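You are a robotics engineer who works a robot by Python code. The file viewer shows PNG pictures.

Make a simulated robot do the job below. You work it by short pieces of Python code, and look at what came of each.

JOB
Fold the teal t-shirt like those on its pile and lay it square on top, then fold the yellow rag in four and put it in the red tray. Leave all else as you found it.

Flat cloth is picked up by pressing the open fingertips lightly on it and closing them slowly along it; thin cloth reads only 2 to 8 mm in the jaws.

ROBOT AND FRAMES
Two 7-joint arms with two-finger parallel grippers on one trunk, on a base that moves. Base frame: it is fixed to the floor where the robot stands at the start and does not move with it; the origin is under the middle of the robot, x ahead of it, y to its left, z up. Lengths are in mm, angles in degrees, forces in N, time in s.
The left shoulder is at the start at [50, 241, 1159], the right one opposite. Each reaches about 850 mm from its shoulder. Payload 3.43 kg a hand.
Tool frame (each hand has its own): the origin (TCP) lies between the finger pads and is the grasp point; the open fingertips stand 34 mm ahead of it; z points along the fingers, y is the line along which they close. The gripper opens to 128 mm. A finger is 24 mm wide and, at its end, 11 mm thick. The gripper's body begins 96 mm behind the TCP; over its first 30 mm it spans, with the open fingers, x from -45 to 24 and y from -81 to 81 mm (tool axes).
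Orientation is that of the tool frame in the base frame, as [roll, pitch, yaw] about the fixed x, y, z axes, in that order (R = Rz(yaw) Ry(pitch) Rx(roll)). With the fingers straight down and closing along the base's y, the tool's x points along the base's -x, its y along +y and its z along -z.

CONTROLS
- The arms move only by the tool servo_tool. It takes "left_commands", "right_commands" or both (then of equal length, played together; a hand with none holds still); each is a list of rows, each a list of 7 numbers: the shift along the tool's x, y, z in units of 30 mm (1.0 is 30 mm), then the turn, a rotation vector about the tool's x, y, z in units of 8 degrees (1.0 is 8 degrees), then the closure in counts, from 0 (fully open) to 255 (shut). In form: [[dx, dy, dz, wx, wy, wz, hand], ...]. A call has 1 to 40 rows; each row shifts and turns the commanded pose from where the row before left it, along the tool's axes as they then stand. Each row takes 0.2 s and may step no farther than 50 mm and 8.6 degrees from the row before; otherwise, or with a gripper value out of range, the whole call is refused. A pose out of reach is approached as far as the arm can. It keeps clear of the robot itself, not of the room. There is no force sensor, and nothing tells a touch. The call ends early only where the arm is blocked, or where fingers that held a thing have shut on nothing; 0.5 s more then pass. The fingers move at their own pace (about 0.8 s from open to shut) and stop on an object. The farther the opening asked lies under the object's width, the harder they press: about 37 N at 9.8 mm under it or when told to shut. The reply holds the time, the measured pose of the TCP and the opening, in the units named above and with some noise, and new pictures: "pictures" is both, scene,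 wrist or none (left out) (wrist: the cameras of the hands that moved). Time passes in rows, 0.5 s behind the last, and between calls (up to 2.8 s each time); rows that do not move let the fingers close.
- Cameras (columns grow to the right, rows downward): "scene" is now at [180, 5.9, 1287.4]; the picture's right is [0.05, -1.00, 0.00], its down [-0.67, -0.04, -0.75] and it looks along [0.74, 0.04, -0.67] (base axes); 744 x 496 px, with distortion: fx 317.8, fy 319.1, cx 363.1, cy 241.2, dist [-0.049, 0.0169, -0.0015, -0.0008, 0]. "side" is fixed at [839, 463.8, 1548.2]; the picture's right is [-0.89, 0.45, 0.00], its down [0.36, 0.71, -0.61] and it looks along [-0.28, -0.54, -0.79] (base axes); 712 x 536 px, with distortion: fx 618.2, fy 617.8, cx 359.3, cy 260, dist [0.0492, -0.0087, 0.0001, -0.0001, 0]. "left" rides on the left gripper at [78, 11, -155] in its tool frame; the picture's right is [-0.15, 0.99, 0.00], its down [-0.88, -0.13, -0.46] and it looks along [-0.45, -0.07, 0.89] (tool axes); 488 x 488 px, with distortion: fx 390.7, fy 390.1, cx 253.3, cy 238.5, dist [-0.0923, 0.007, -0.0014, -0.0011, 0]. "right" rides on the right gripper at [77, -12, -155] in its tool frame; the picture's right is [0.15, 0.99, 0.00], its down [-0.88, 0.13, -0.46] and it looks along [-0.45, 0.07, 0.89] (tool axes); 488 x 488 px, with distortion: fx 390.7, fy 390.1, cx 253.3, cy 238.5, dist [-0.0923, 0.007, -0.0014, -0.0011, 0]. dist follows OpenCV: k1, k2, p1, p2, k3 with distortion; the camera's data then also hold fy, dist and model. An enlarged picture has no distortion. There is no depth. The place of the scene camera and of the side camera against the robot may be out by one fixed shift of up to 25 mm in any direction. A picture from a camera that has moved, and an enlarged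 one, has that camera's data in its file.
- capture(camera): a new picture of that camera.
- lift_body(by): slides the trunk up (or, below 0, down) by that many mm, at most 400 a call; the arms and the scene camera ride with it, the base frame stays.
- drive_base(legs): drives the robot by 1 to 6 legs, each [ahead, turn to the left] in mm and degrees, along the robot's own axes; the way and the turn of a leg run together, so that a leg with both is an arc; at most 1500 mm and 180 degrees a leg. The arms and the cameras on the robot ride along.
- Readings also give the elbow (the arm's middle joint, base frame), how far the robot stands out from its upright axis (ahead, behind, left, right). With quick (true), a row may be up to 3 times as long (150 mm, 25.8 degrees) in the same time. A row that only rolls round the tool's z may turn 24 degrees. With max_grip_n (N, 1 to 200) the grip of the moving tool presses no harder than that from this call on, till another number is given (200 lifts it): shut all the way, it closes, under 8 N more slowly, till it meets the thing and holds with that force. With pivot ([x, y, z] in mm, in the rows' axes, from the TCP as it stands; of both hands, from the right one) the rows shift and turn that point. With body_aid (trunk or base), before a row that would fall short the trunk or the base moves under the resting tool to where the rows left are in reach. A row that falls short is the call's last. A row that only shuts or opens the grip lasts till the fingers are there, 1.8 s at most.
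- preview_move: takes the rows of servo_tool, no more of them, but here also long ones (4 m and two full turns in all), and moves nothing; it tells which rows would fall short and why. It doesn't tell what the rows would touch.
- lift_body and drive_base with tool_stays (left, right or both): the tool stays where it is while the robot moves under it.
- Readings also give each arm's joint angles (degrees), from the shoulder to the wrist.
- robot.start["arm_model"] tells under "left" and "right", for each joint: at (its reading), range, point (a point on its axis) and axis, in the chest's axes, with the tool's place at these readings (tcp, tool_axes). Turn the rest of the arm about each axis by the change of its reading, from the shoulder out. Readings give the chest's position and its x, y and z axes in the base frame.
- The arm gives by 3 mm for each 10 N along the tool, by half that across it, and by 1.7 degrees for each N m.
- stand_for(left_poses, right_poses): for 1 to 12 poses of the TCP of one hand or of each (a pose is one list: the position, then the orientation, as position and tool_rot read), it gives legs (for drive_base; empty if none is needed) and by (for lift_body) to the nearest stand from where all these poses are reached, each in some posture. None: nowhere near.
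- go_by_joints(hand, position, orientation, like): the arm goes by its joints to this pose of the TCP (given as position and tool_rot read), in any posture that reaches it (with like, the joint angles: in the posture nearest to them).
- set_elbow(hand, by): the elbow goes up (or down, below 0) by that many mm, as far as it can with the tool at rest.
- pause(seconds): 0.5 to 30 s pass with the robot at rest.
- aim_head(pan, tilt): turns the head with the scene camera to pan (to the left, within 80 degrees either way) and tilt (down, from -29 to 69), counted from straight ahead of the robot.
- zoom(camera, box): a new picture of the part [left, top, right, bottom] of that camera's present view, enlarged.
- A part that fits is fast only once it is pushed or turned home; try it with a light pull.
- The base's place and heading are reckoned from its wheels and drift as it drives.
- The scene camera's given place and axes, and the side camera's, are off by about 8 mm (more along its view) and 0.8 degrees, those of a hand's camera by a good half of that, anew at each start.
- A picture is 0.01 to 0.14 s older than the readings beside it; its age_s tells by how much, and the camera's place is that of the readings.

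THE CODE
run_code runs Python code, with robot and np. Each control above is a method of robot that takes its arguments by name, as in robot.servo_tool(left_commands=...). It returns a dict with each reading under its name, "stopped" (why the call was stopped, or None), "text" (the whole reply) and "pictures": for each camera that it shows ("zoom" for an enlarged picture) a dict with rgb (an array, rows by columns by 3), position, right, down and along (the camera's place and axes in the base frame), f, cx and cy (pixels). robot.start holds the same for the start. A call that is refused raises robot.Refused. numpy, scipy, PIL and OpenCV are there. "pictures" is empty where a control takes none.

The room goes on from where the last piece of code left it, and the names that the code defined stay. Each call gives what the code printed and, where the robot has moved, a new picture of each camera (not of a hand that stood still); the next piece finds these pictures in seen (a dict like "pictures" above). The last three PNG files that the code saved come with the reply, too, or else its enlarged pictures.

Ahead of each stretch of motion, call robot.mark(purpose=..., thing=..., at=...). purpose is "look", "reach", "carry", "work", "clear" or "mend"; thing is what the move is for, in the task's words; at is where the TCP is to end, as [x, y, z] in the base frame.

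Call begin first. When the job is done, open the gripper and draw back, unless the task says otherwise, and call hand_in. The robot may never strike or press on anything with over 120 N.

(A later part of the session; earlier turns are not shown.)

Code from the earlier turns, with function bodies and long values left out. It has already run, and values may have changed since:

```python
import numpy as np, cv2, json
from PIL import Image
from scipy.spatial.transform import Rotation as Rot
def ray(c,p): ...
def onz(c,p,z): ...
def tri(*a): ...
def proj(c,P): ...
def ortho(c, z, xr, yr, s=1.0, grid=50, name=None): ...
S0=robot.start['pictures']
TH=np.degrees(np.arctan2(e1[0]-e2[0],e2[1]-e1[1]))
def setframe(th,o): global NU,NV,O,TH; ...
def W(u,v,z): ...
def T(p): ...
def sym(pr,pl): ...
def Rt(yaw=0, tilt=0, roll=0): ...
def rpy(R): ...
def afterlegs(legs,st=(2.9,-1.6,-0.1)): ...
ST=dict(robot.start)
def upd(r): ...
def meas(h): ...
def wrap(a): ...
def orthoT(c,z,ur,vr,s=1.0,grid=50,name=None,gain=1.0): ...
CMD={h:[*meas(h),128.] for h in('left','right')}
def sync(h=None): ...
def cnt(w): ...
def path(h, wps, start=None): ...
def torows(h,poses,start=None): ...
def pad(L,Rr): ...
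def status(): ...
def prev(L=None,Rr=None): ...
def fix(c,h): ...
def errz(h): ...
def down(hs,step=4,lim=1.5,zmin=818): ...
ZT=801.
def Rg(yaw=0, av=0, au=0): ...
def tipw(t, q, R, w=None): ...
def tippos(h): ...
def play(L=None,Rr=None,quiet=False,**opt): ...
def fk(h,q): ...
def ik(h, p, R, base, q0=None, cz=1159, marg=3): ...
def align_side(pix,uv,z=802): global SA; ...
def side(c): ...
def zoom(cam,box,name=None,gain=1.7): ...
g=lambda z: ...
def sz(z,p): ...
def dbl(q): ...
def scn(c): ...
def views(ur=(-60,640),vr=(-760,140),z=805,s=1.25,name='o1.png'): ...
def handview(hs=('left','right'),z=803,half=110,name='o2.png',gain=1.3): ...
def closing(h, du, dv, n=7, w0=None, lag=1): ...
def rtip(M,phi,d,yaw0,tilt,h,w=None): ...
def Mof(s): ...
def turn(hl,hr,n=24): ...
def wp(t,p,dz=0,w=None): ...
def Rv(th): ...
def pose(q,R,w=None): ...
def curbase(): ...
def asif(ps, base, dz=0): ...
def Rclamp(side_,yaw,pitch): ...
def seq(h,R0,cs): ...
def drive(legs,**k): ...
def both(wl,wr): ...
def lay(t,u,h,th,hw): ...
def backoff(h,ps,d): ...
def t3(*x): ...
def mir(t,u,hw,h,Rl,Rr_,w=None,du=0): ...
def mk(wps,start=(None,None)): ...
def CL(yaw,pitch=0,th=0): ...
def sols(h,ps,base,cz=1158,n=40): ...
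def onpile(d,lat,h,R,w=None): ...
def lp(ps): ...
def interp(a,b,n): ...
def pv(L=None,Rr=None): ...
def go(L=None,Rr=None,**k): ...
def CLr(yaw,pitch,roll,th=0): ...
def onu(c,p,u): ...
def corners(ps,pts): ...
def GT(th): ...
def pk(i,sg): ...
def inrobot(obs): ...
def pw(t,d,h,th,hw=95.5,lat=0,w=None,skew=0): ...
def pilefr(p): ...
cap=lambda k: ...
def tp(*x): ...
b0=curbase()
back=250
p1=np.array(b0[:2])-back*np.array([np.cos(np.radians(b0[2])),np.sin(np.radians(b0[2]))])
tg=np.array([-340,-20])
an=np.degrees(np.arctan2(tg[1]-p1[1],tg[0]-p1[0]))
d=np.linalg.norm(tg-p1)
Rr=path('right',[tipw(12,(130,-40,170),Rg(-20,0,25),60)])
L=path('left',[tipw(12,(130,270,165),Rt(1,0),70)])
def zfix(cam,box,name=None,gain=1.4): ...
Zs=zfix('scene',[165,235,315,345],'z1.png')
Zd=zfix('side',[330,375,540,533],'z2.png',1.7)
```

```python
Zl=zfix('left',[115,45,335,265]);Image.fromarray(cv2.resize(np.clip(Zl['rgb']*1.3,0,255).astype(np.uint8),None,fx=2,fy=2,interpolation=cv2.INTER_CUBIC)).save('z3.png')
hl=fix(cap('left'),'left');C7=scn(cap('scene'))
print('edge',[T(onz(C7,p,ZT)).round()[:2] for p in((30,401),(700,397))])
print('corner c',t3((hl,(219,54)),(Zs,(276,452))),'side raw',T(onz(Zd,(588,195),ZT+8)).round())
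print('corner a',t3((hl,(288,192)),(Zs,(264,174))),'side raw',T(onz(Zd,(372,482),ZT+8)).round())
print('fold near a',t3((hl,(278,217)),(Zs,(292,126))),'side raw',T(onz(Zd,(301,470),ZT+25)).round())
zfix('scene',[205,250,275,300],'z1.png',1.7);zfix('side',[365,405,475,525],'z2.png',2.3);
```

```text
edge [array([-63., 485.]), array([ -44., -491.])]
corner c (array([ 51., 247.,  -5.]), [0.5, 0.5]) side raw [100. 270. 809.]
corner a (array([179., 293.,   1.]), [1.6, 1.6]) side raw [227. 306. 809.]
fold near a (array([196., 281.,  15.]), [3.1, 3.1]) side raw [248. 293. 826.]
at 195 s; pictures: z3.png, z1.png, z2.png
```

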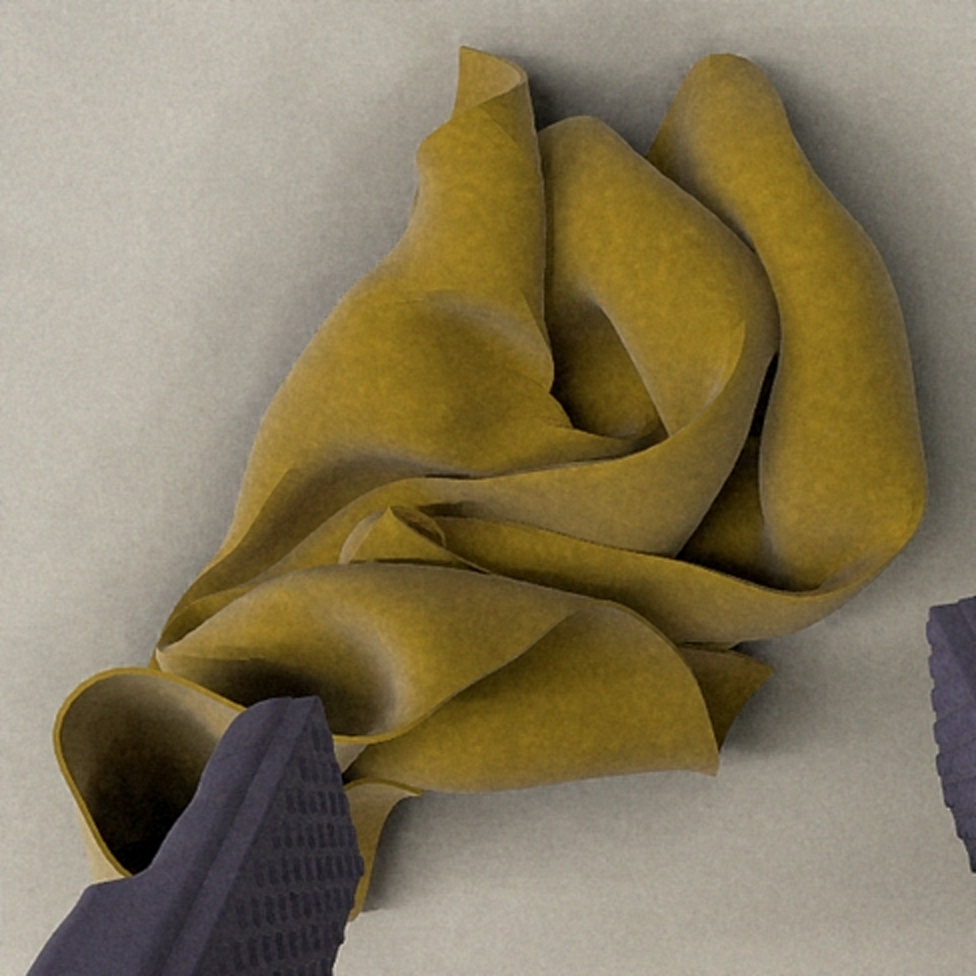

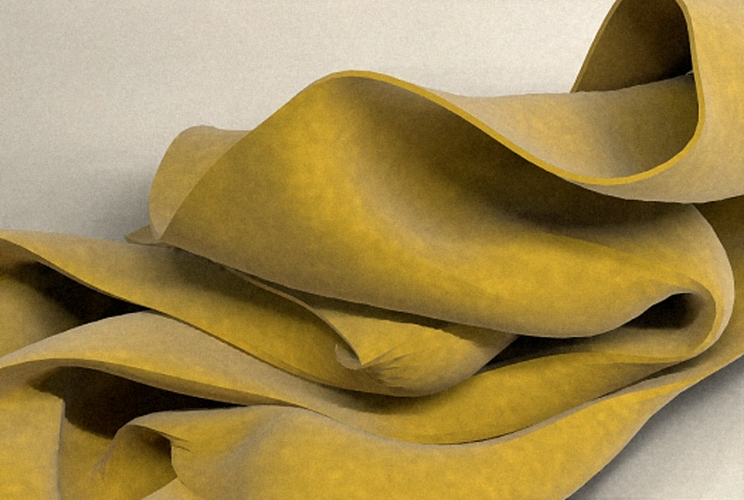

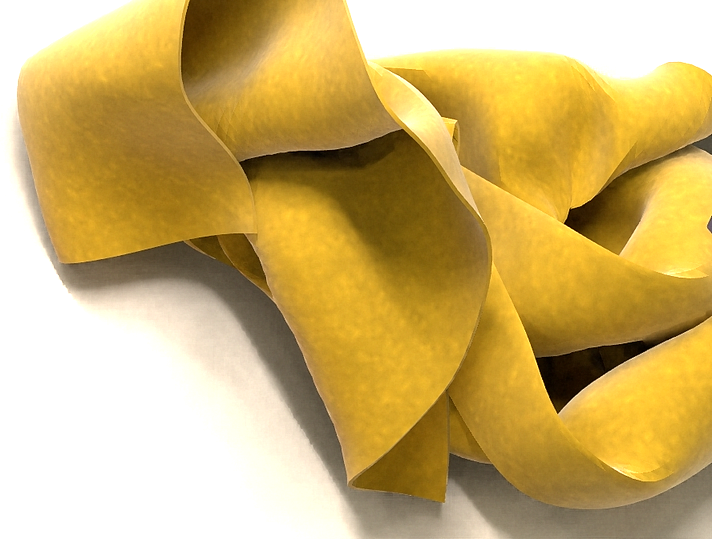

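```python
O_old,TH_old=O.copy(),TH
Onew=W(-43,-19,0);setframe(TH+1.1,Onew)
# the side camera keeps its own (start) table frame; map it into the new one
def side(c):
    c=dict(c);Rz=Rot.from_euler('z',TH-TH_old,degrees=True).as_matrix()
    c['position']=O+Rz@(np.array(c['position'])-O_old)+SD[0]*NU+SD[1]*NV
    for k in('right','down','along'):c[k]=Rz@np.array(c[k])
    return c
SD=np.array([0.,0]);zd=side(Zd)
print('base',curbase())
h2=lambda p:(p[0]/2,p[1]/2)
print('c',t3((Zl,h2((461,47))),(zd,(588,195))),t3((Zl,h2((461,47))),(Zs,(276,452))))
print('a',t3((Zl,h2((772,668))),(zd,(372,482))))
print('a curl',t3((Zl,h2((717,773))),(zd,(301,470))))
print('b',t3((Zl,h2((421,794))),(zd,(232,280))))
print('b low',t3((Zl,h2((354,916))),(zd,(85,302))))
print('b up',t3((Zl,h2((360,783))),(zd,(220,229))))
print('loop top',t3((Zl,h2((60,715))),(zd,(222,57))),t3((Zs,(500,58)),(zd,(178,130))))
print('edge hump',t3((Zl,h2((565,615))),(zd,(403,280))),t3((Zs,(360,100)),(zd,(403,280))))
print('tray',[T(onz(C7,p,ZT+50)).round()[:2] for p in((207,150),(316,148),(307,208),(169,206))],T(onz(C7,(305,225),ZT)).round(),t3((C7,(307,208)),(side(cap('side')),(260,455))))
```

```text
base (np.float64(-327.5834263338783), np.float64(20.78540345031799), np.float64(-0.2470777170587013))
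c (array([ 99., 267.,   5.]), [2.4, 2.4]) (array([ 99., 264.,  -5.]), [0.6, 0.6])
a (array([228., 307.,  11.]), [0.5, 0.5])
a curl (array([247., 293.,  19.]), [0.4, 0.4])
b (array([234., 232.,  38.]), [0.2, 0.2])
b low (array([275., 204.,   9.]), [0.7, 0.7])
b up (array([228., 219.,  42.]), [2.1, 2.1])
loop top (array([198., 174.,  63.]), [1.0, 1.0]) (array([228., 191.,  72.]), [1.3, 1.3])
edge hump (array([193., 270.,  62.]), [0.2, 0.2]) (array([202., 257.,  66.]), [15.4, 15.4])
tray [array([614., 442.]), array([620., 146.]), array([365., 140.]), array([374., 442.])] [367. 151. 801.] (array([369., 143.,  45.]), [2.9, 2.9])
at 195 s; pictures: none, as the robot has not moved
```

```python
def Rdir(yaw,head,tilt):
    # Rt(yaw), then lean so that the fingers point toward heading head by tilt
    a=np.radians(head);ax=-np.sin(a)*NU+np.cos(a)*NV
    return Rot.from_rotvec(-ax*np.radians(tilt)).as_matrix()@Rt(yaw)
RB=Rdir(-66,24,20)
L=path('left',[tipw(7,(225,420,150),Rt(0,0),60),tipw(20,(225,420,150),Rt(0,0),60)]);Rr=path('right',[tipw(8,(130,-130,170),Rdir(-30,50,35),45),tipw(20,(205,200,125),RB,34)])
print([round(float(np.degrees(Rot.from_matrix(a.T@b).magnitude()))) for a,b in((CMD['right'][1],Rdir(-30,50,35)),(Rdir(-30,50,35),RB))])
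R2=path('right',[tipw(3,(238,213,25),RB,34)],start=Rr[-1])
prev(L+[L[-1]]*3,Rr+R2)
```

```text
[47, 38]
left_commands 23 max step 30.4 0.0
right_commands 23 max step 51.1 5.8
right hand would fall short: row 22, 23 (row 22: the arm would meet the robot's body; short by 48.0 mm and 0.0 degrees; no clear posture reaches the last pose from here; it does with the base 100.0 mm ahead and 0.0 to the left; it does with the tool turned by [14.0, -4.0, 4.0] degrees about the base axes; with body_aid the robot looks for a place from which the rows are in reach)
at 195 s; pictures: scene, side
```

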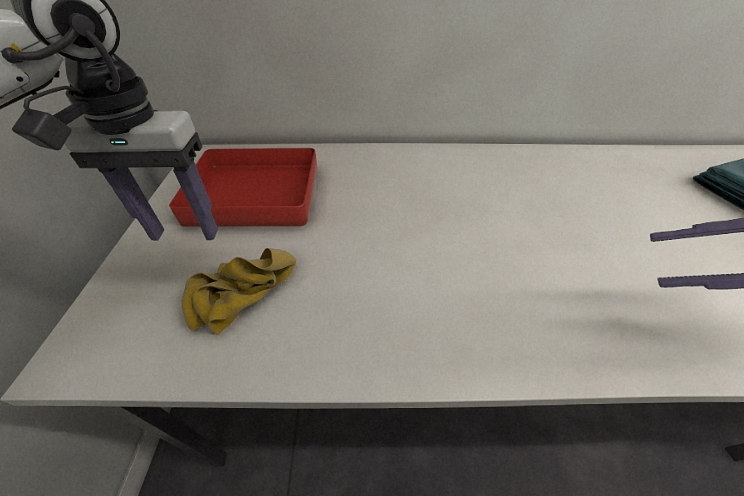

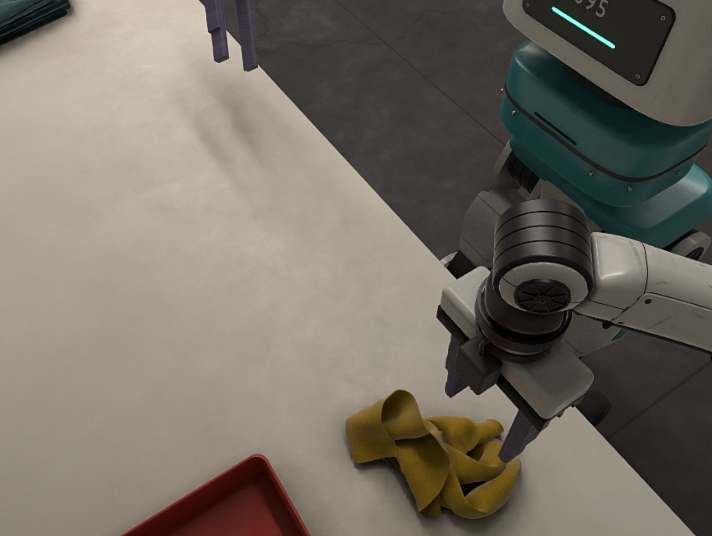

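```python
robot.mark(purpose='reach',thing='yellow rag',at=pose((238,213,25),RB)[0].tolist())
r=drive([[100,0]])
L=path('left',[tipw(7,(235,430,150),Rt(0,0),60),tipw(20,(235,430,150),Rt(0,0),60)]);Rr=path('right',[tipw(9,(180,-130,170),Rdir(-30,50,35),45),tipw(20,(205,198,120),RB,34)])
R2=path('right',[tipw(3,(238,213,25),RB,34)],start=Rr[-1])
t=pv(L+[L[-1]]*3,Rr+R2);print(t)
if 'every row' in t:
    r=play(L,Rr)
    Zr=zfix('right',[130,80,390,340]);Image.fromarray(cv2.resize(np.clip(Zr['rgb']*1.3,0,255).astype(np.uint8),None,fx=2,fy=2,interpolation=cv2.INTER_CUBIC)).save('z3.png')
```

```text
[] None
left uvz [276.9 284.4 999.7] err [0. 0. 0.] rot err 0.0 w 70.8 q [88.6, 46.4, -73.6, 89.9, -91.2, 105.6, -136.4] elbow [  53.  469. 1157.]
right uvz [ 194.5 -407.5  989.6] err [0. 0. 0.] rot err 0.0 w 50.0 q [1.6, 60.2, 26.2, 89.8, -68.8, 93.9, -113.1] elbow [-159. -496. 1011.]
base [-229.   17.] -0.2 chest z 1156.6 t 196.0
tips [276.8 284.6 164.7] [ 207.  -382.3  169.5]
every row is in reach
left uvz [235.2 430.1 985.4] err [0.2 0.1 0.4] rot err 0.1 w 60.8 q [86.7, 67.6, -74.0, 93.0, -90.8, 103.0, -154.5] elbow [ -38.  538. 1154.]
right uvz [193.  192.7 952.3] err [-1.4 -0.6 -0.6] rot err 0.4 w 34.0 q [78.2, -13.8, -75.8, 82.5, -122.8, 97.0, -25.3] elbow [ 113. -132. 1101.]
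base [-228.   17.] -0.2 chest z 1156.3 t 200.6
tips [235.3 430.1 150.4] [203.6 197.5 119.4]
at 201 s; pictures: scene, right, left, side, z3.png
```

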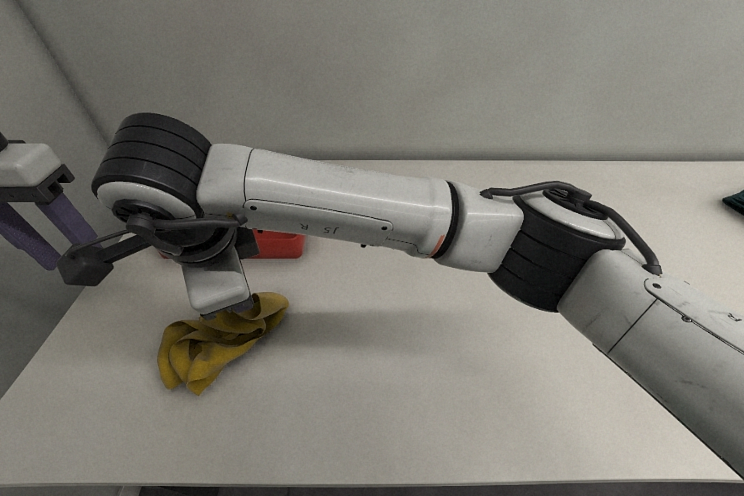

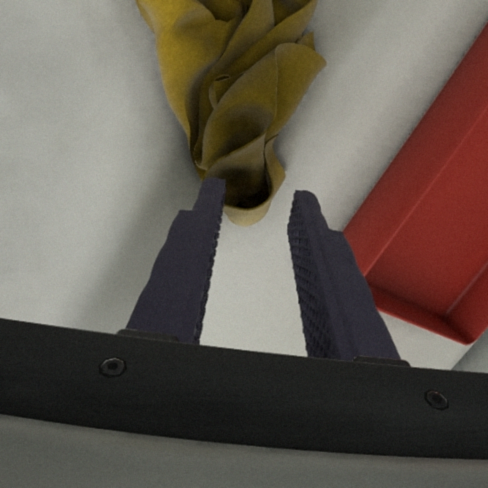

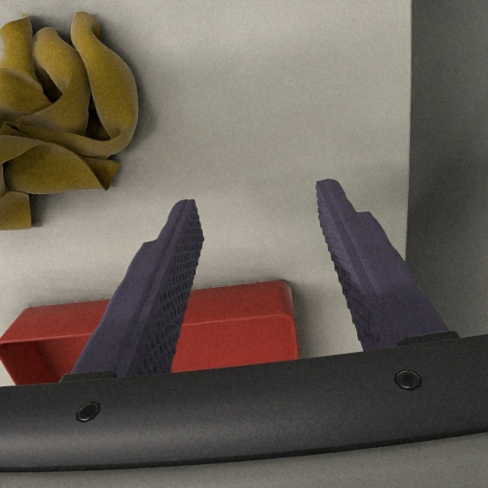

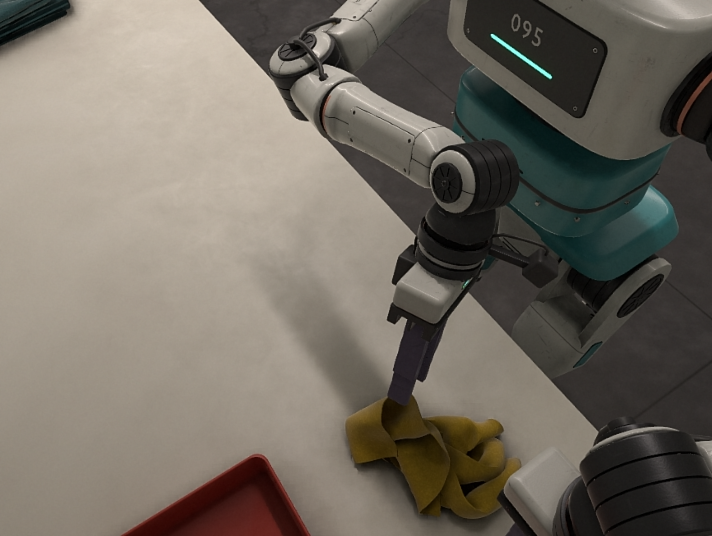

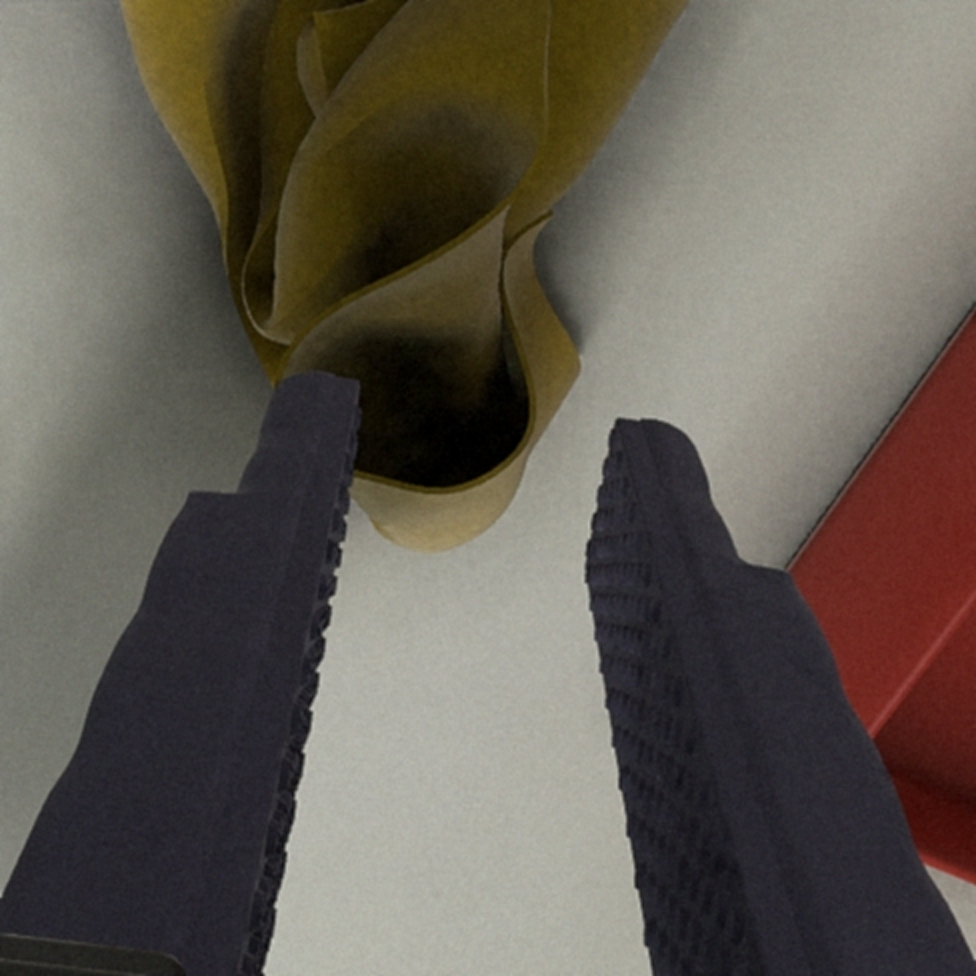

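```python
hl=fix(seen['left'],'left')
for n,pr_,pd in (('b',(550,212),(232,280)),('blow',(580,365),(85,302)),('bup',(505,255),(220,229)),('wall1',(508,310),(190,190)),('wall2',(531,410),(177,130)),('a',None,None)):
    if pr_:print(n,t3((Zr,h2(pr_)),(zd,pd)))
print('b L/R',t3((Zr,h2((550,212))),(hl,(27,193))),'blow',t3((Zr,h2((580,365))),(hl,(30,228))),'a',t3((hl,(120,165)),(zd,(372,482))))
for p in((440,400),(450,340),(400,300),(430,490),(290,350)):print(p,[T(onz(Zr,h2(p),ZT+h)).round()[:2].tolist() for h in(30,45,60)])
o,v=ray(Zr,h2((520,330)));print('view',(T(o+v)-T(o)).round(2))
```

```text
b (array([235., 233.,  40.]), [0.4, 0.4])
blow (array([276., 205.,  13.]), [1.1, 1.1])
bup (array([229., 220.,  46.]), [1.8, 1.8])
wall1 (array([232., 209.,  55.]), [4.9, 4.9])
wall2 (array([231., 198.,  83.]), [5.2, 5.2])
b L/R (array([236., 232.,  37.]), [0.6, 0.6]) blow (array([274., 207.,  15.]), [0.1, 0.1]) a (array([229., 309.,  14.]), [1.6, 1.6])
(440, 400) [[240.0, 188.0], [233.0, 191.0], [225.0, 194.0]]
(450, 340) [[235.0, 200.0], [228.0, 202.0], [220.0, 204.0]]
(400, 300) [[221.0, 202.0], [214.0, 204.0], [208.0, 207.0]]
(430, 490) [[249.0, 169.0], [241.0, 173.0], [233.0, 177.0]]
(290, 350) [[206.0, 184.0], [200.0, 187.0], [194.0, 190.0]]
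view [ 0.48 -0.1  -0.87]
at 201 s; pictures: none, as the robot has not moved
```

```python
def Rzy(z,y):
    z=np.array(z,float);z=z[0]*NU+z[1]*NV+np.array([0,0,z[2]]);z/=np.linalg.norm(z)
    y=np.array(y,float);y=y[0]*NU+y[1]*NV+np.array([0,0,y[2]]);y-=z*(y@z);y/=np.linalg.norm(y)
    return np.stack([np.cross(y,z),y,z],1)
dz_=np.array([0.55,0,-0.83]);nn=np.array([0.66,0.36,0.66])
RB2=Rzy(dz_,nn);print(np.degrees(Rot.from_matrix(RB.T@RB2).magnitude()))
G=np.array([249,211,35.])+5*nn
Rr=path('right',[tipw(4,tuple(G-52*dz_),RB2,26),tipw(8,tuple(G),RB2,26)])
r=go(None,Rr)
Zr=zfix('right',[150,90,370,310],'z1.png',1.6);zfix('side',[330,375,540,533],'z2.png',1.7);
```

```text
17.077476076346336
NOT RUN: right hand would fall short: row 3, 4, 5, 6, 7, 8 (row 3: the arm would meet the robot's body; short by 13.0 mm and 3.0 degrees; no clear posture reaches the last pose from here; it does with the tool turned by [11.0, 7.0, 8.0] degrees about the base axes; with body_aid the robot looks for a place from which the rows are in reach)
at 201 s; pictures: scene, side, z1.png, z2.png
```

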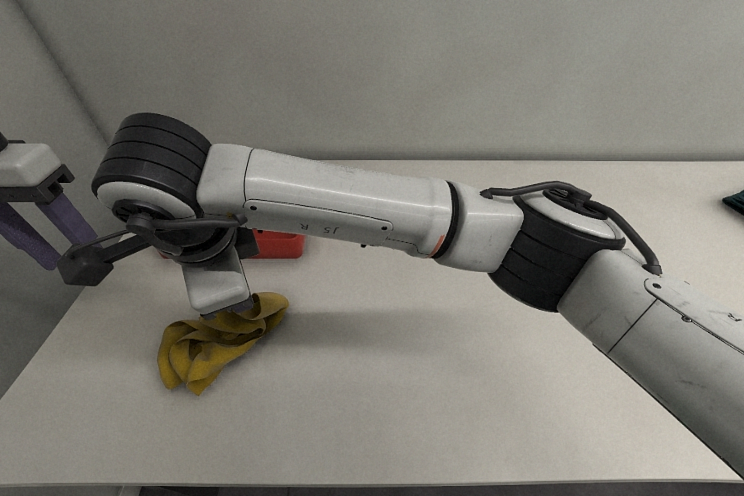

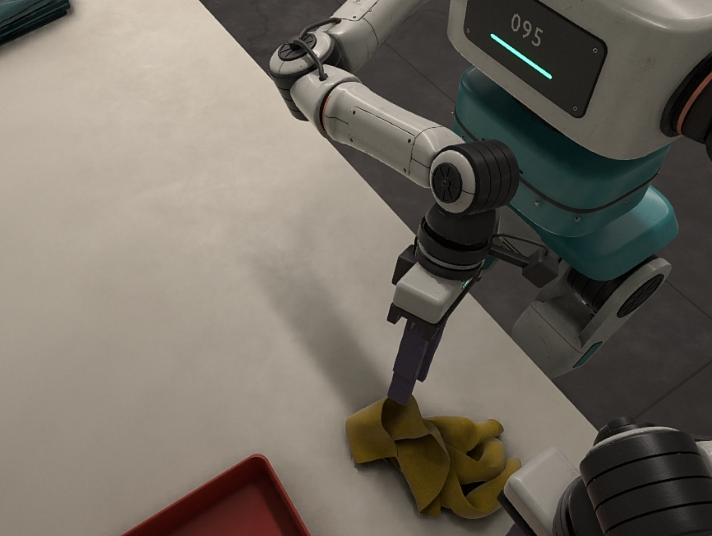

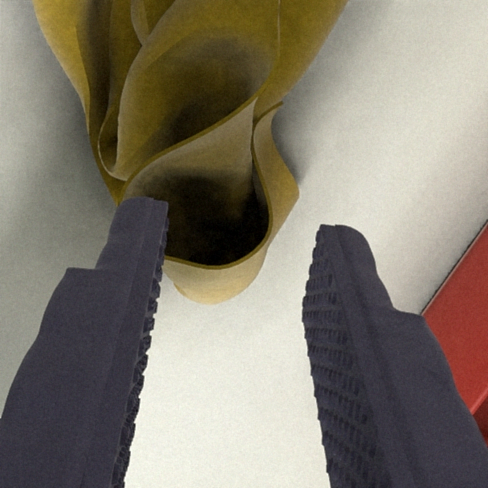

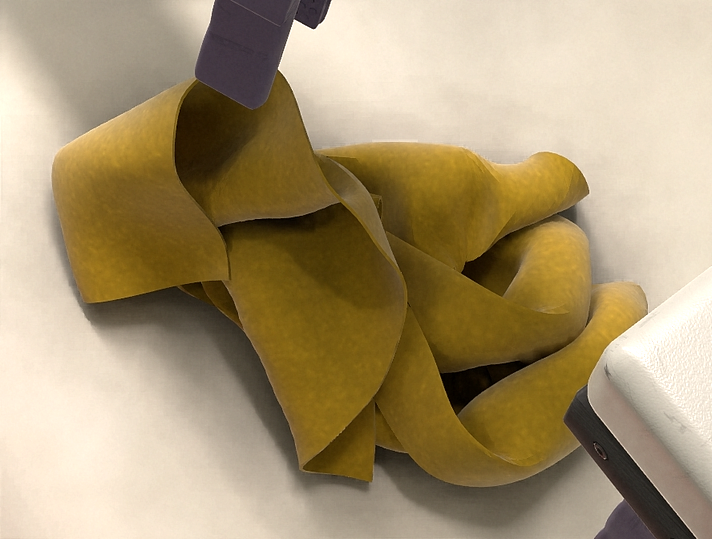

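```python
for dz_ in (np.array([0.5,0.2,-0.84]),np.array([0.48,0.3,-0.82]),np.array([0.42,0.38,-0.82])):
    RB2=Rzy(dz_,nn);G=np.array([248,213,35.])+5*nn
    Rr=path('right',[tipw(4,tuple(G-52*dz_),RB2,26),tipw(8,tuple(G),RB2,26)])
    t=pv(None,Rr);print(dz_,t[:120])
    if 'every row' in t:break
r=go(None,Rr)
Zr=zfix('right',[150,90,370,310],'z1.png',1.6);zfix('side',[330,375,540,533],'z2.png',1.7);
```

```text
[ 0.5   0.2  -0.84] every row is in reach
left uvz [235.2 430.2 985.4] err [0.2 0.2 0.4] rot err 0.2 w 60.8 q [86.7, 67.6, -74.0, 93.0, -90.8, 103.0, -154.5] elbow [ -38.  538. 1154.]
right uvz [233.3 208.2 867.4] err [-0.9  0.2 -0.5] rot err 0.3 w 26.0 q [72.2, -12.5, -89.3, 80.0, -138.6, 80.9, -23.1] elbow [ 106. -138. 1065.]
base [-228.   17.] -0.2 chest z 1156.3 t 202.7
tips [235.2 430.2 150.4] [250.3 214.9  37.7]
at 203 s; pictures: scene, right, side, z1.png, z2.png
```

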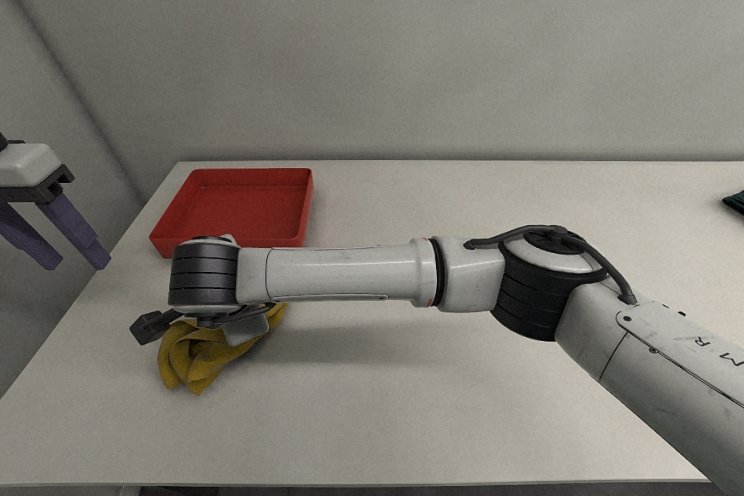

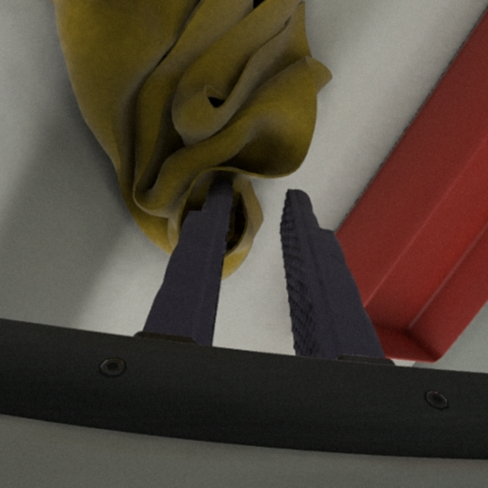

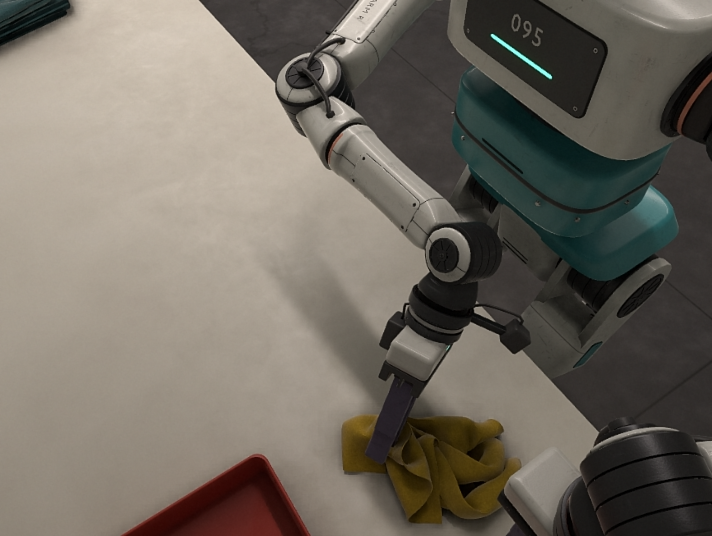

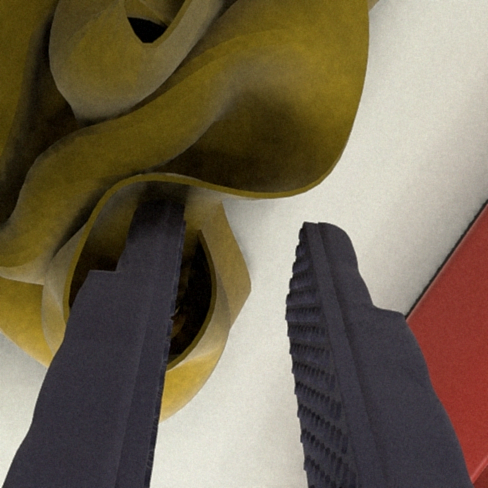

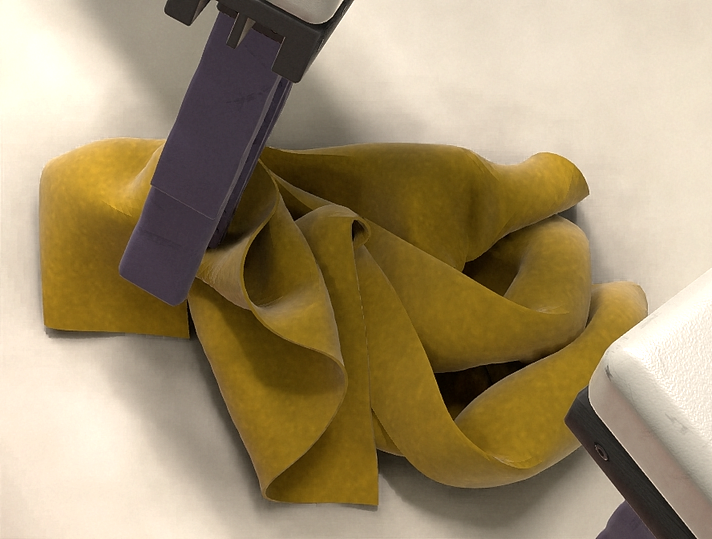

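```python
zd=side(zoom('side',[330,375,540,533]));hl=fix(cap('left'),'left')
Zl=zfix('left',[0,100,150,250],'z1.png',1.7)
Zr2=zfix('right',[190,150,310,270],'z2.png',2.2)
p,R=meas('right')
for n,a_,b_ in(('b',(222,205),(188,337)),('blow',(250,290),(44,328)),('wall',(213,300),(138,215))):
    P,e=tri((Zr,a_),(zd,b_));print(n,(T(P)-[0,0,ZT]).round(),e,'tool',(R.T@(P-p)).round())
```

```text
b [254. 229.  18.] [6.5, 6.5] tool [12. -3. 55.]
blow [292. 202.   7.] [0.2, 0.2] tool [-28.   9.  78.]
wall [249. 201.  42.] [3.3, 3.3] tool [-12.  -4.  27.]
at 203 s; pictures: z1.png, z2.png
```

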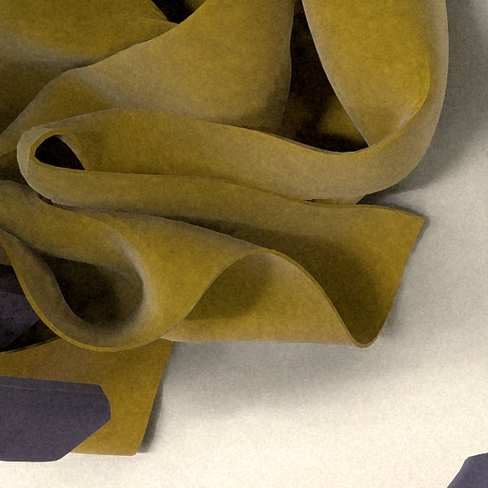

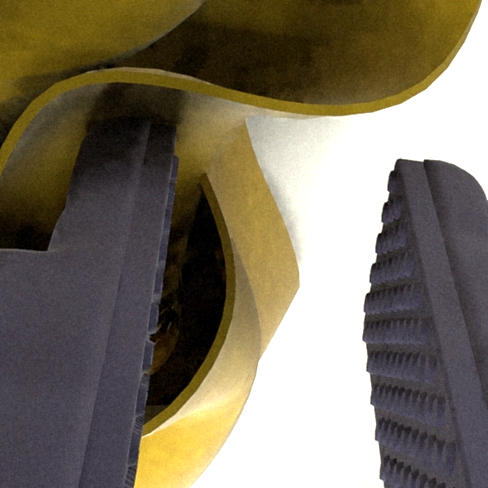

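```python
p,R,w=CMD['right'];p1=p+R@np.array([-7,-4,8.])
Rr=[(p+(p1-p)*0.5,R,26),(p1,R,26)]+[(p1+np.array([0,0,0.03*(i%2)]),R,ww) for i,ww in enumerate((18,10,0,0,0))]
robot.mark(purpose='work',thing='yellow rag',at=W(255,110,ZT+130).tolist())
r=go(None,Rr)
if ST['right_gripper_width']>0.7:
    Rr=path('right',[tipw(7,(250,140,95),R,0)])
    r=go(None,Rr)
zfix('side',[280,320,560,535],'z2.png',1.7);
```

```text
left uvz [235.2 430.2 985.4] err [0.2 0.2 0.4] rot err 0.2 w 60.8 q [86.7, 67.6, -74.0, 93.0, -90.8, 103.0, -154.5] elbow [ -38.  538. 1154.]
right uvz [238.3 201.2 858.9] err [-0.1 -0.5 -0.5] rot err 0.4 w 2.2 q [71.6, -11.2, -89.9, 80.2, -139.0, 79.7, -23.4] elbow [ 107. -145. 1062.]
base [-228.   17.] -0.2 chest z 1156.3 t 209.9
tips [235.2 430.2 150.4] [255.2 207.9  29.2]
left uvz [235.1 430.2 985.3] err [0.1 0.2 0.3] rot err 0.2 w 60.8 q [86.6, 67.6, -74.0, 93.0, -90.8, 102.9, -154.5] elbow [ -38.  538. 1154.]
right uvz [232.7 132.7 924.7] err [-0.3 -0.5  0.1] rot err 0.2 w 2.1 q [76.2, 1.3, -83.3, 98.8, -133.8, 88.3, -23.5] elbow [ 124. -213. 1085.]
base [-228.   17.] -0.2 chest z 1156.9 t 211.7
tips [235.1 430.2 150.3] [249.7 139.5  95. ]
at 212 s; pictures: scene, right, side, z2.png
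```

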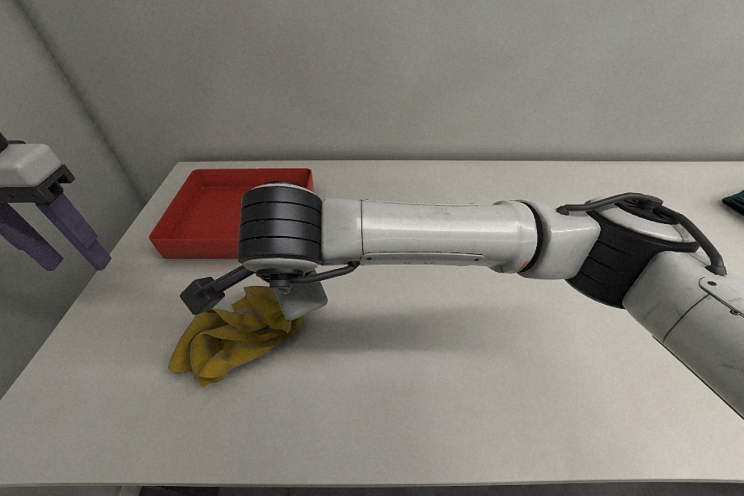

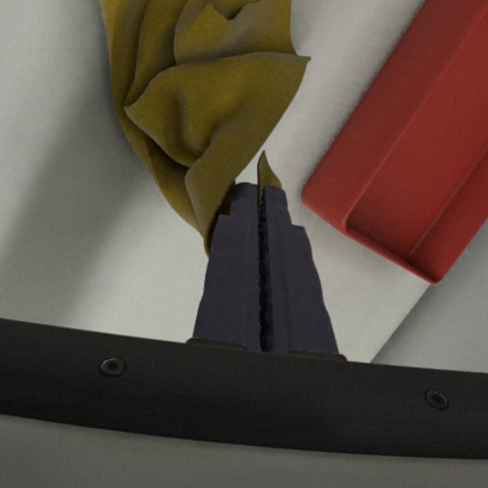

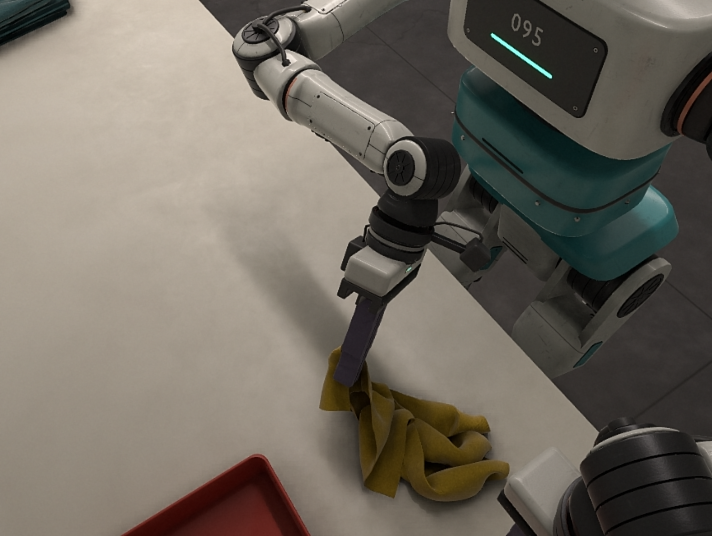

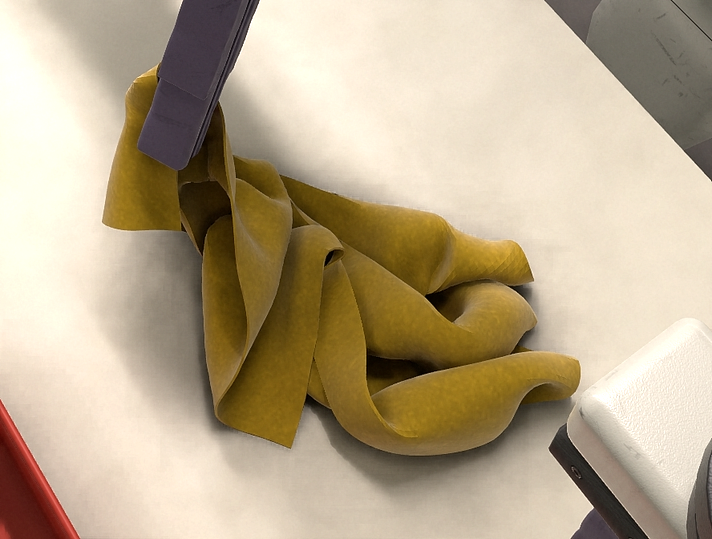

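```python
RB3=Rdir(-75,70,25)
Rr=path('right',[tipw(8,(275,10,100),RB3,0)])
robot.mark(purpose='work',thing='yellow rag',at=Rr[-1][0].tolist())
r=go(None,Rr)
zd=side(zoom('side',[220,240,540,490],'z2.png',1.7));Zs=zfix('scene',[180,220,420,400],'z1.png')
```

```text
left uvz [235.2 430.3 985.2] err [0.2 0.3 0.2] rot err 0.2 w 60.8 q [86.6, 67.6, -74.0, 93.0, -90.8, 102.9, -154.5] elbow [ -38.  538. 1154.]
right uvz [269.6  -3.4 931.6] err [-0.5  0.1 -0.2] rot err 0.1 w 2.1 q [70.0, 26.8, -65.9, 97.2, -103.8, 81.5, -41.0] elbow [  91. -349. 1067.]
base [-228.   17.] -0.2 chest z 1156.9 t 213.9
tips [235.2 430.3 150.2] [274.5  10.   99.8]
at 214 s; pictures: scene, right, side, z2.png, z1.png
```

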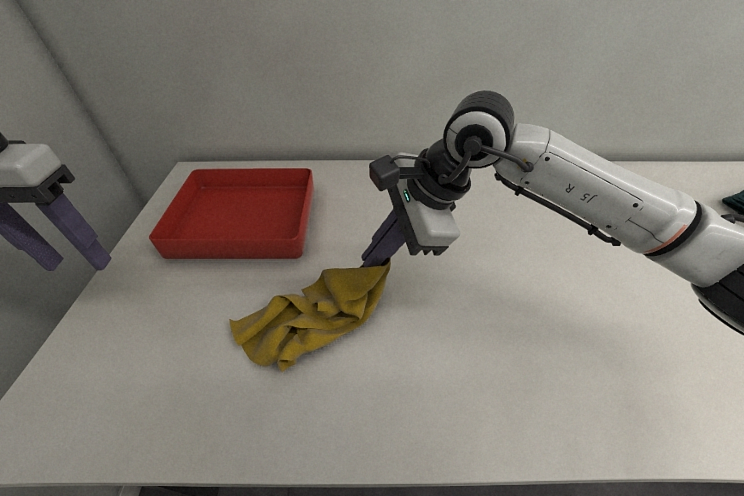

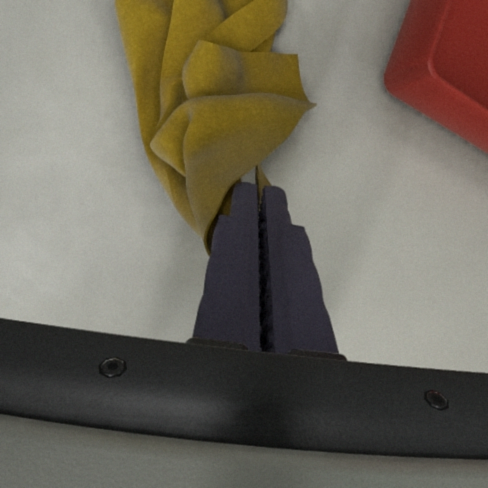

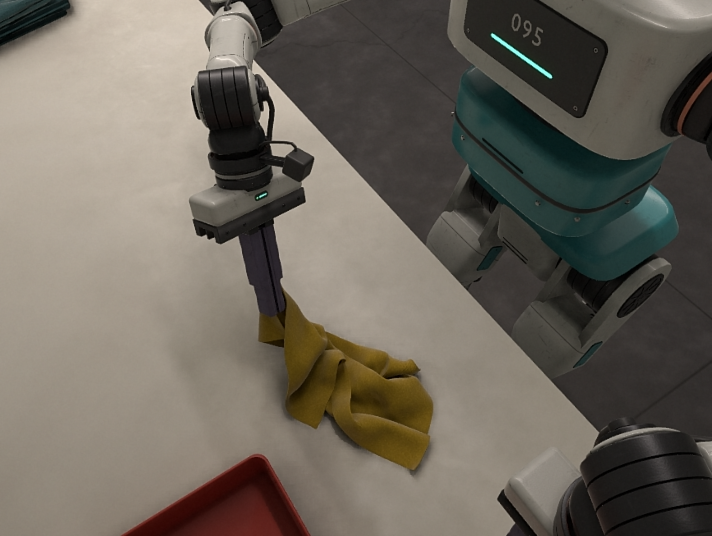

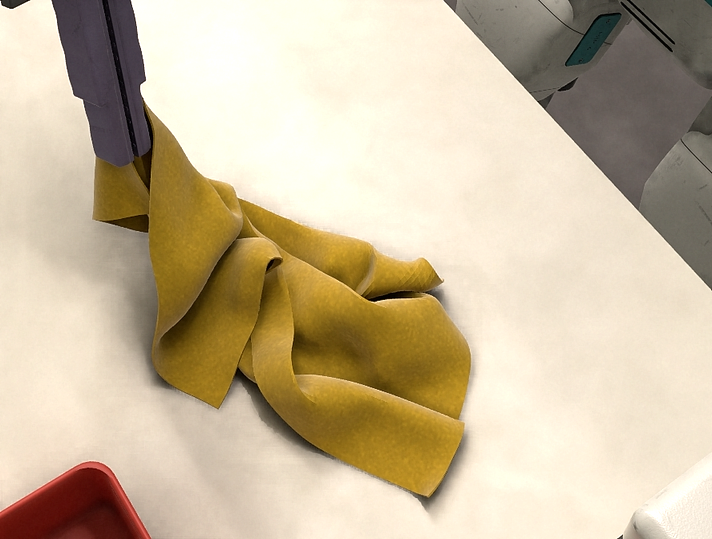

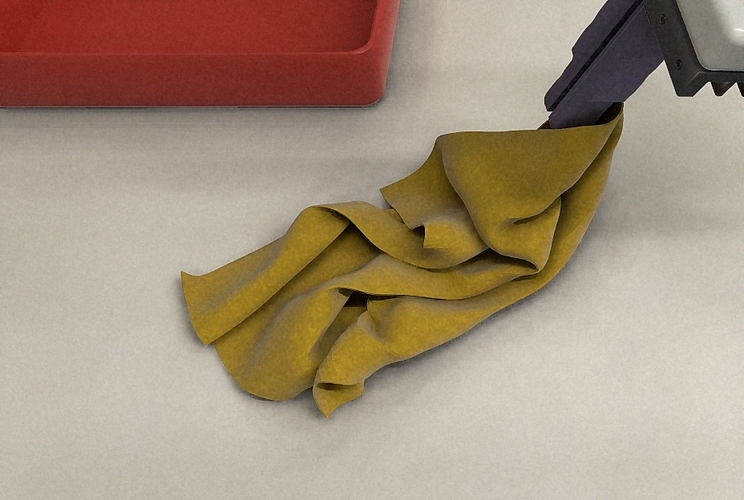

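```python
hr=fix(seen['right'],'right')
print('a',t3((hr,(297,55)),(zd,(220,408))),t3((hr,(297,55)),(Zs,(381,190))),'curl',t3((hr,(314,104)),(zd,(153,362))),'d',t3((zd,(429,497)),(Zs,(182,272))),'c',t3((zd,(443,281)),(Zs,(327,417))))
RA=Rt(120)
L=path('left',[tipw(11,(250,290,130),Rt(60),45),tipw(22,(268,170,75),RA,36)])
Rr=path('right',[tipw(11,(278,0,100),Rdir(-163,80,22),0),tipw(22,(275,-15,100),Rdir(-250,90,20),0)])
robot.mark(purpose='reach',thing='yellow rag',at=W(275,140,ZT+36).tolist())
r=go(L,Rr)
zd=side(zoom('side',[200,240,520,490],'z2.png',1.7));Zs=zfix('scene',[180,220,420,400],'z1.png')
```

```text
a (array([293., 137.,   0.]), [3.3, 3.3]) (array([298., 138., -12.]), [1.8, 1.8]) curl (array([313., 100.,  20.]), [2.2, 2.2]) d (array([221., 248.,   7.]), [0.6, 0.6]) c (array([133., 143.,   2.]), [0.3, 0.3])
left uvz [268.  169.7 910.1] err [-0.  -0.3  0.1] rot err 0.2 w 36.9 q [80.2, 33.4, -78.3, 92.1, -98.0, 96.4, -2.4] elbow [  91.  411. 1115.]
right uvz [274.3 -27.  933. ] err [-0.7 -0.4  0.1] rot err 0.2 w 2.1 q [64.7, 20.4, -53.0, 87.5, -105.2, 97.8, 126.3] elbow [  93. -318. 1041.]
base [-228.   17.] -0.2 chest z 1156.9 t 218.9
tips [268.  169.8  75.1] [274.2 -15.5 100. ]
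at 219 s; pictures: scene, right, left, side, z2.png, z1.png
```

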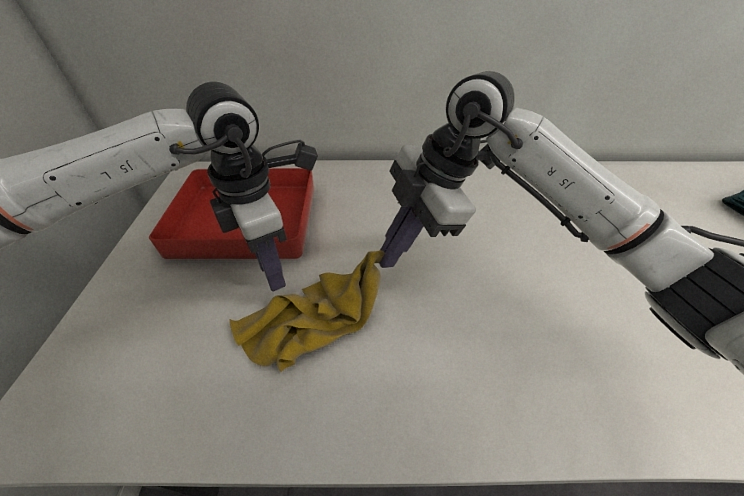

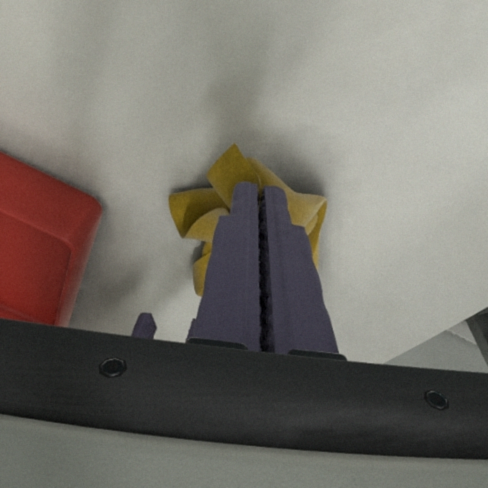

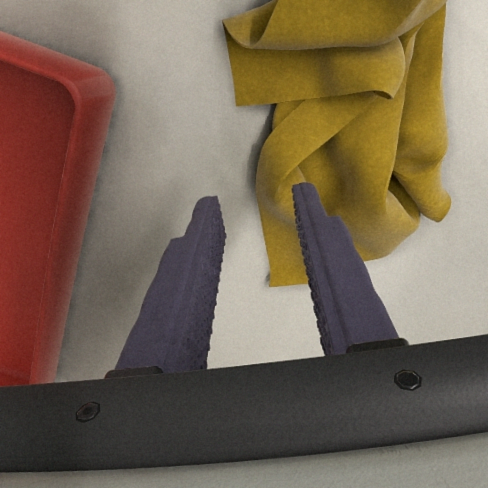

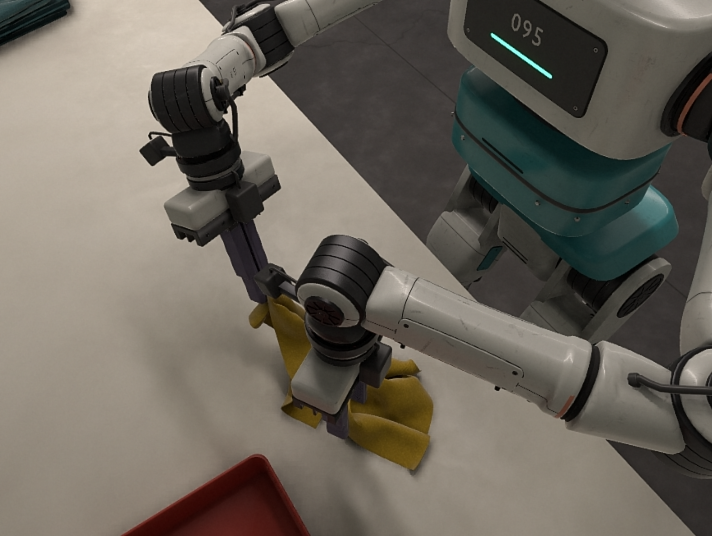

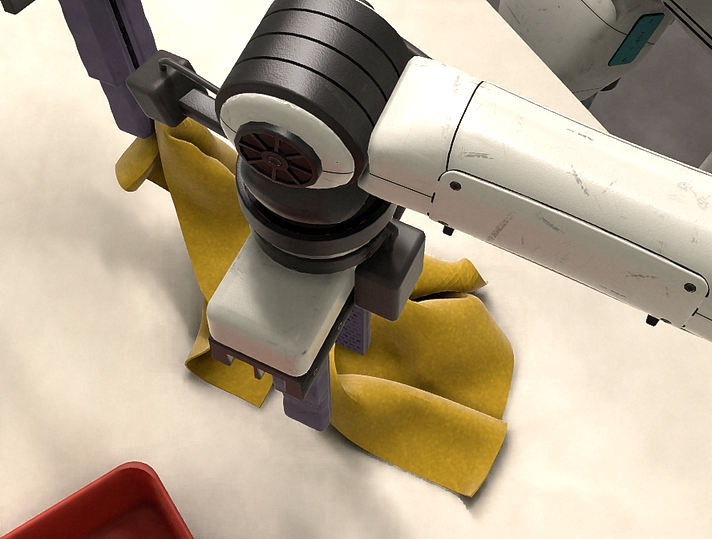

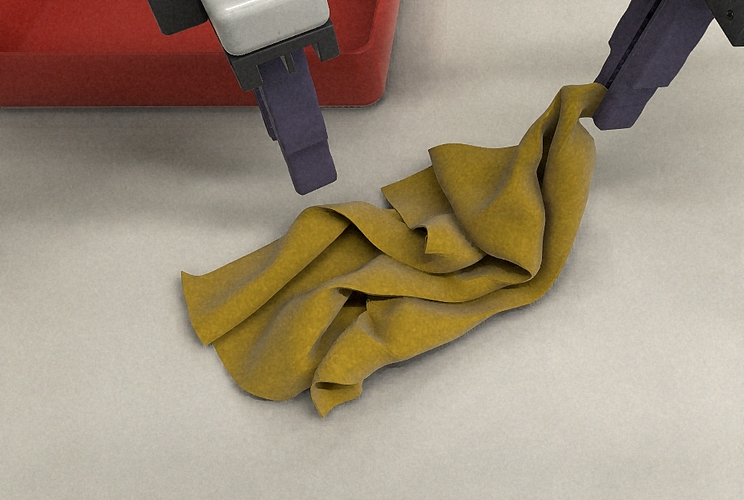

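```python
hl=fix(seen['left'],'left')
print('a',t3((hl,(236,105)),(zd,(260,408))),[T(onz(hl,p,ZT+4)).round()[:2] for p in((236,105),(229,48),(300,100),(272,104))])
handview(('left',),z=ZT+4,half=110)
```

```text
a (array([295., 136.,  -1.]), [3.5, 3.5]) [array([298., 134.]), array([313., 104.]), array([261., 116.]), array([277., 125.])]
at 219 s; pictures: o2.png
```

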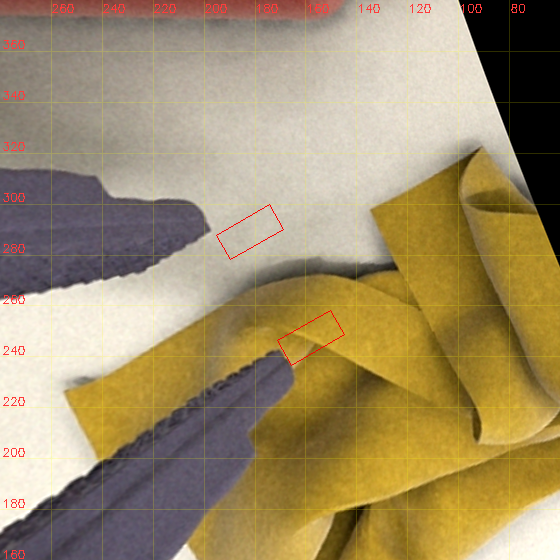

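```python
RA=Rdir(117,207,3)
L=path('left',[tipw(4,(286.6,116,32),RA,30),tipw(7,(286.6,115.2,0.3),RA,30)])
r=go(L)
if errz('left')<1.3: down(('left',),step=2,zmin=830)
robot.mark(purpose='work',thing='yellow rag',at=W(275,109,ZT+36).tolist())
r=play(closing('left',-13*0.89,-13*0.46,n=6))
zoom('left',[150,90,370,310],'z1.png',1.4);
```

```text
left uvz [287.8 116.2 837.2] err [-0.4  0.2  1.9] rot err 0.2 w 29.8 q [74.7, 22.2, -81.9, 77.6, -101.3, 89.4, -8.4] elbow [ 110.  357. 1082.]
right uvz [274.1 -26.6 933.2] err [-0.9  0.   0.3] rot err 0.3 w 2.1 q [64.7, 20.5, -53.1, 87.7, -105.4, 97.7, 126.6] elbow [  93. -319. 1041.]
base [-228.   17.] -0.2 chest z 1157.0 t 220.6
tips [286.3 115.4   2.2] [274.2 -15.  100.2]
left uvz [276.5 110.3 837. ] err [-0.1  0.3  1.7] rot err 0.4 w 0.0 q [74.4, 22.6, -82.0, 80.5, -101.5, 89.6, -6.0] elbow [ 109.  358. 1081.]
right uvz [274.3 -26.6 933. ] err [-0.7  0.   0.1] rot err 0.3 w 2.1 q [64.7, 20.5, -53.1, 87.7, -105.4, 97.7, 126.6] elbow [  93. -319. 1041.]
base [-228.   17.] -0.2 chest z 1156.9 t 222.7
tips [275.  109.5   2. ] [274.4 -15.1 100. ]
at 223 s; pictures: scene, left, side, z1.png
```

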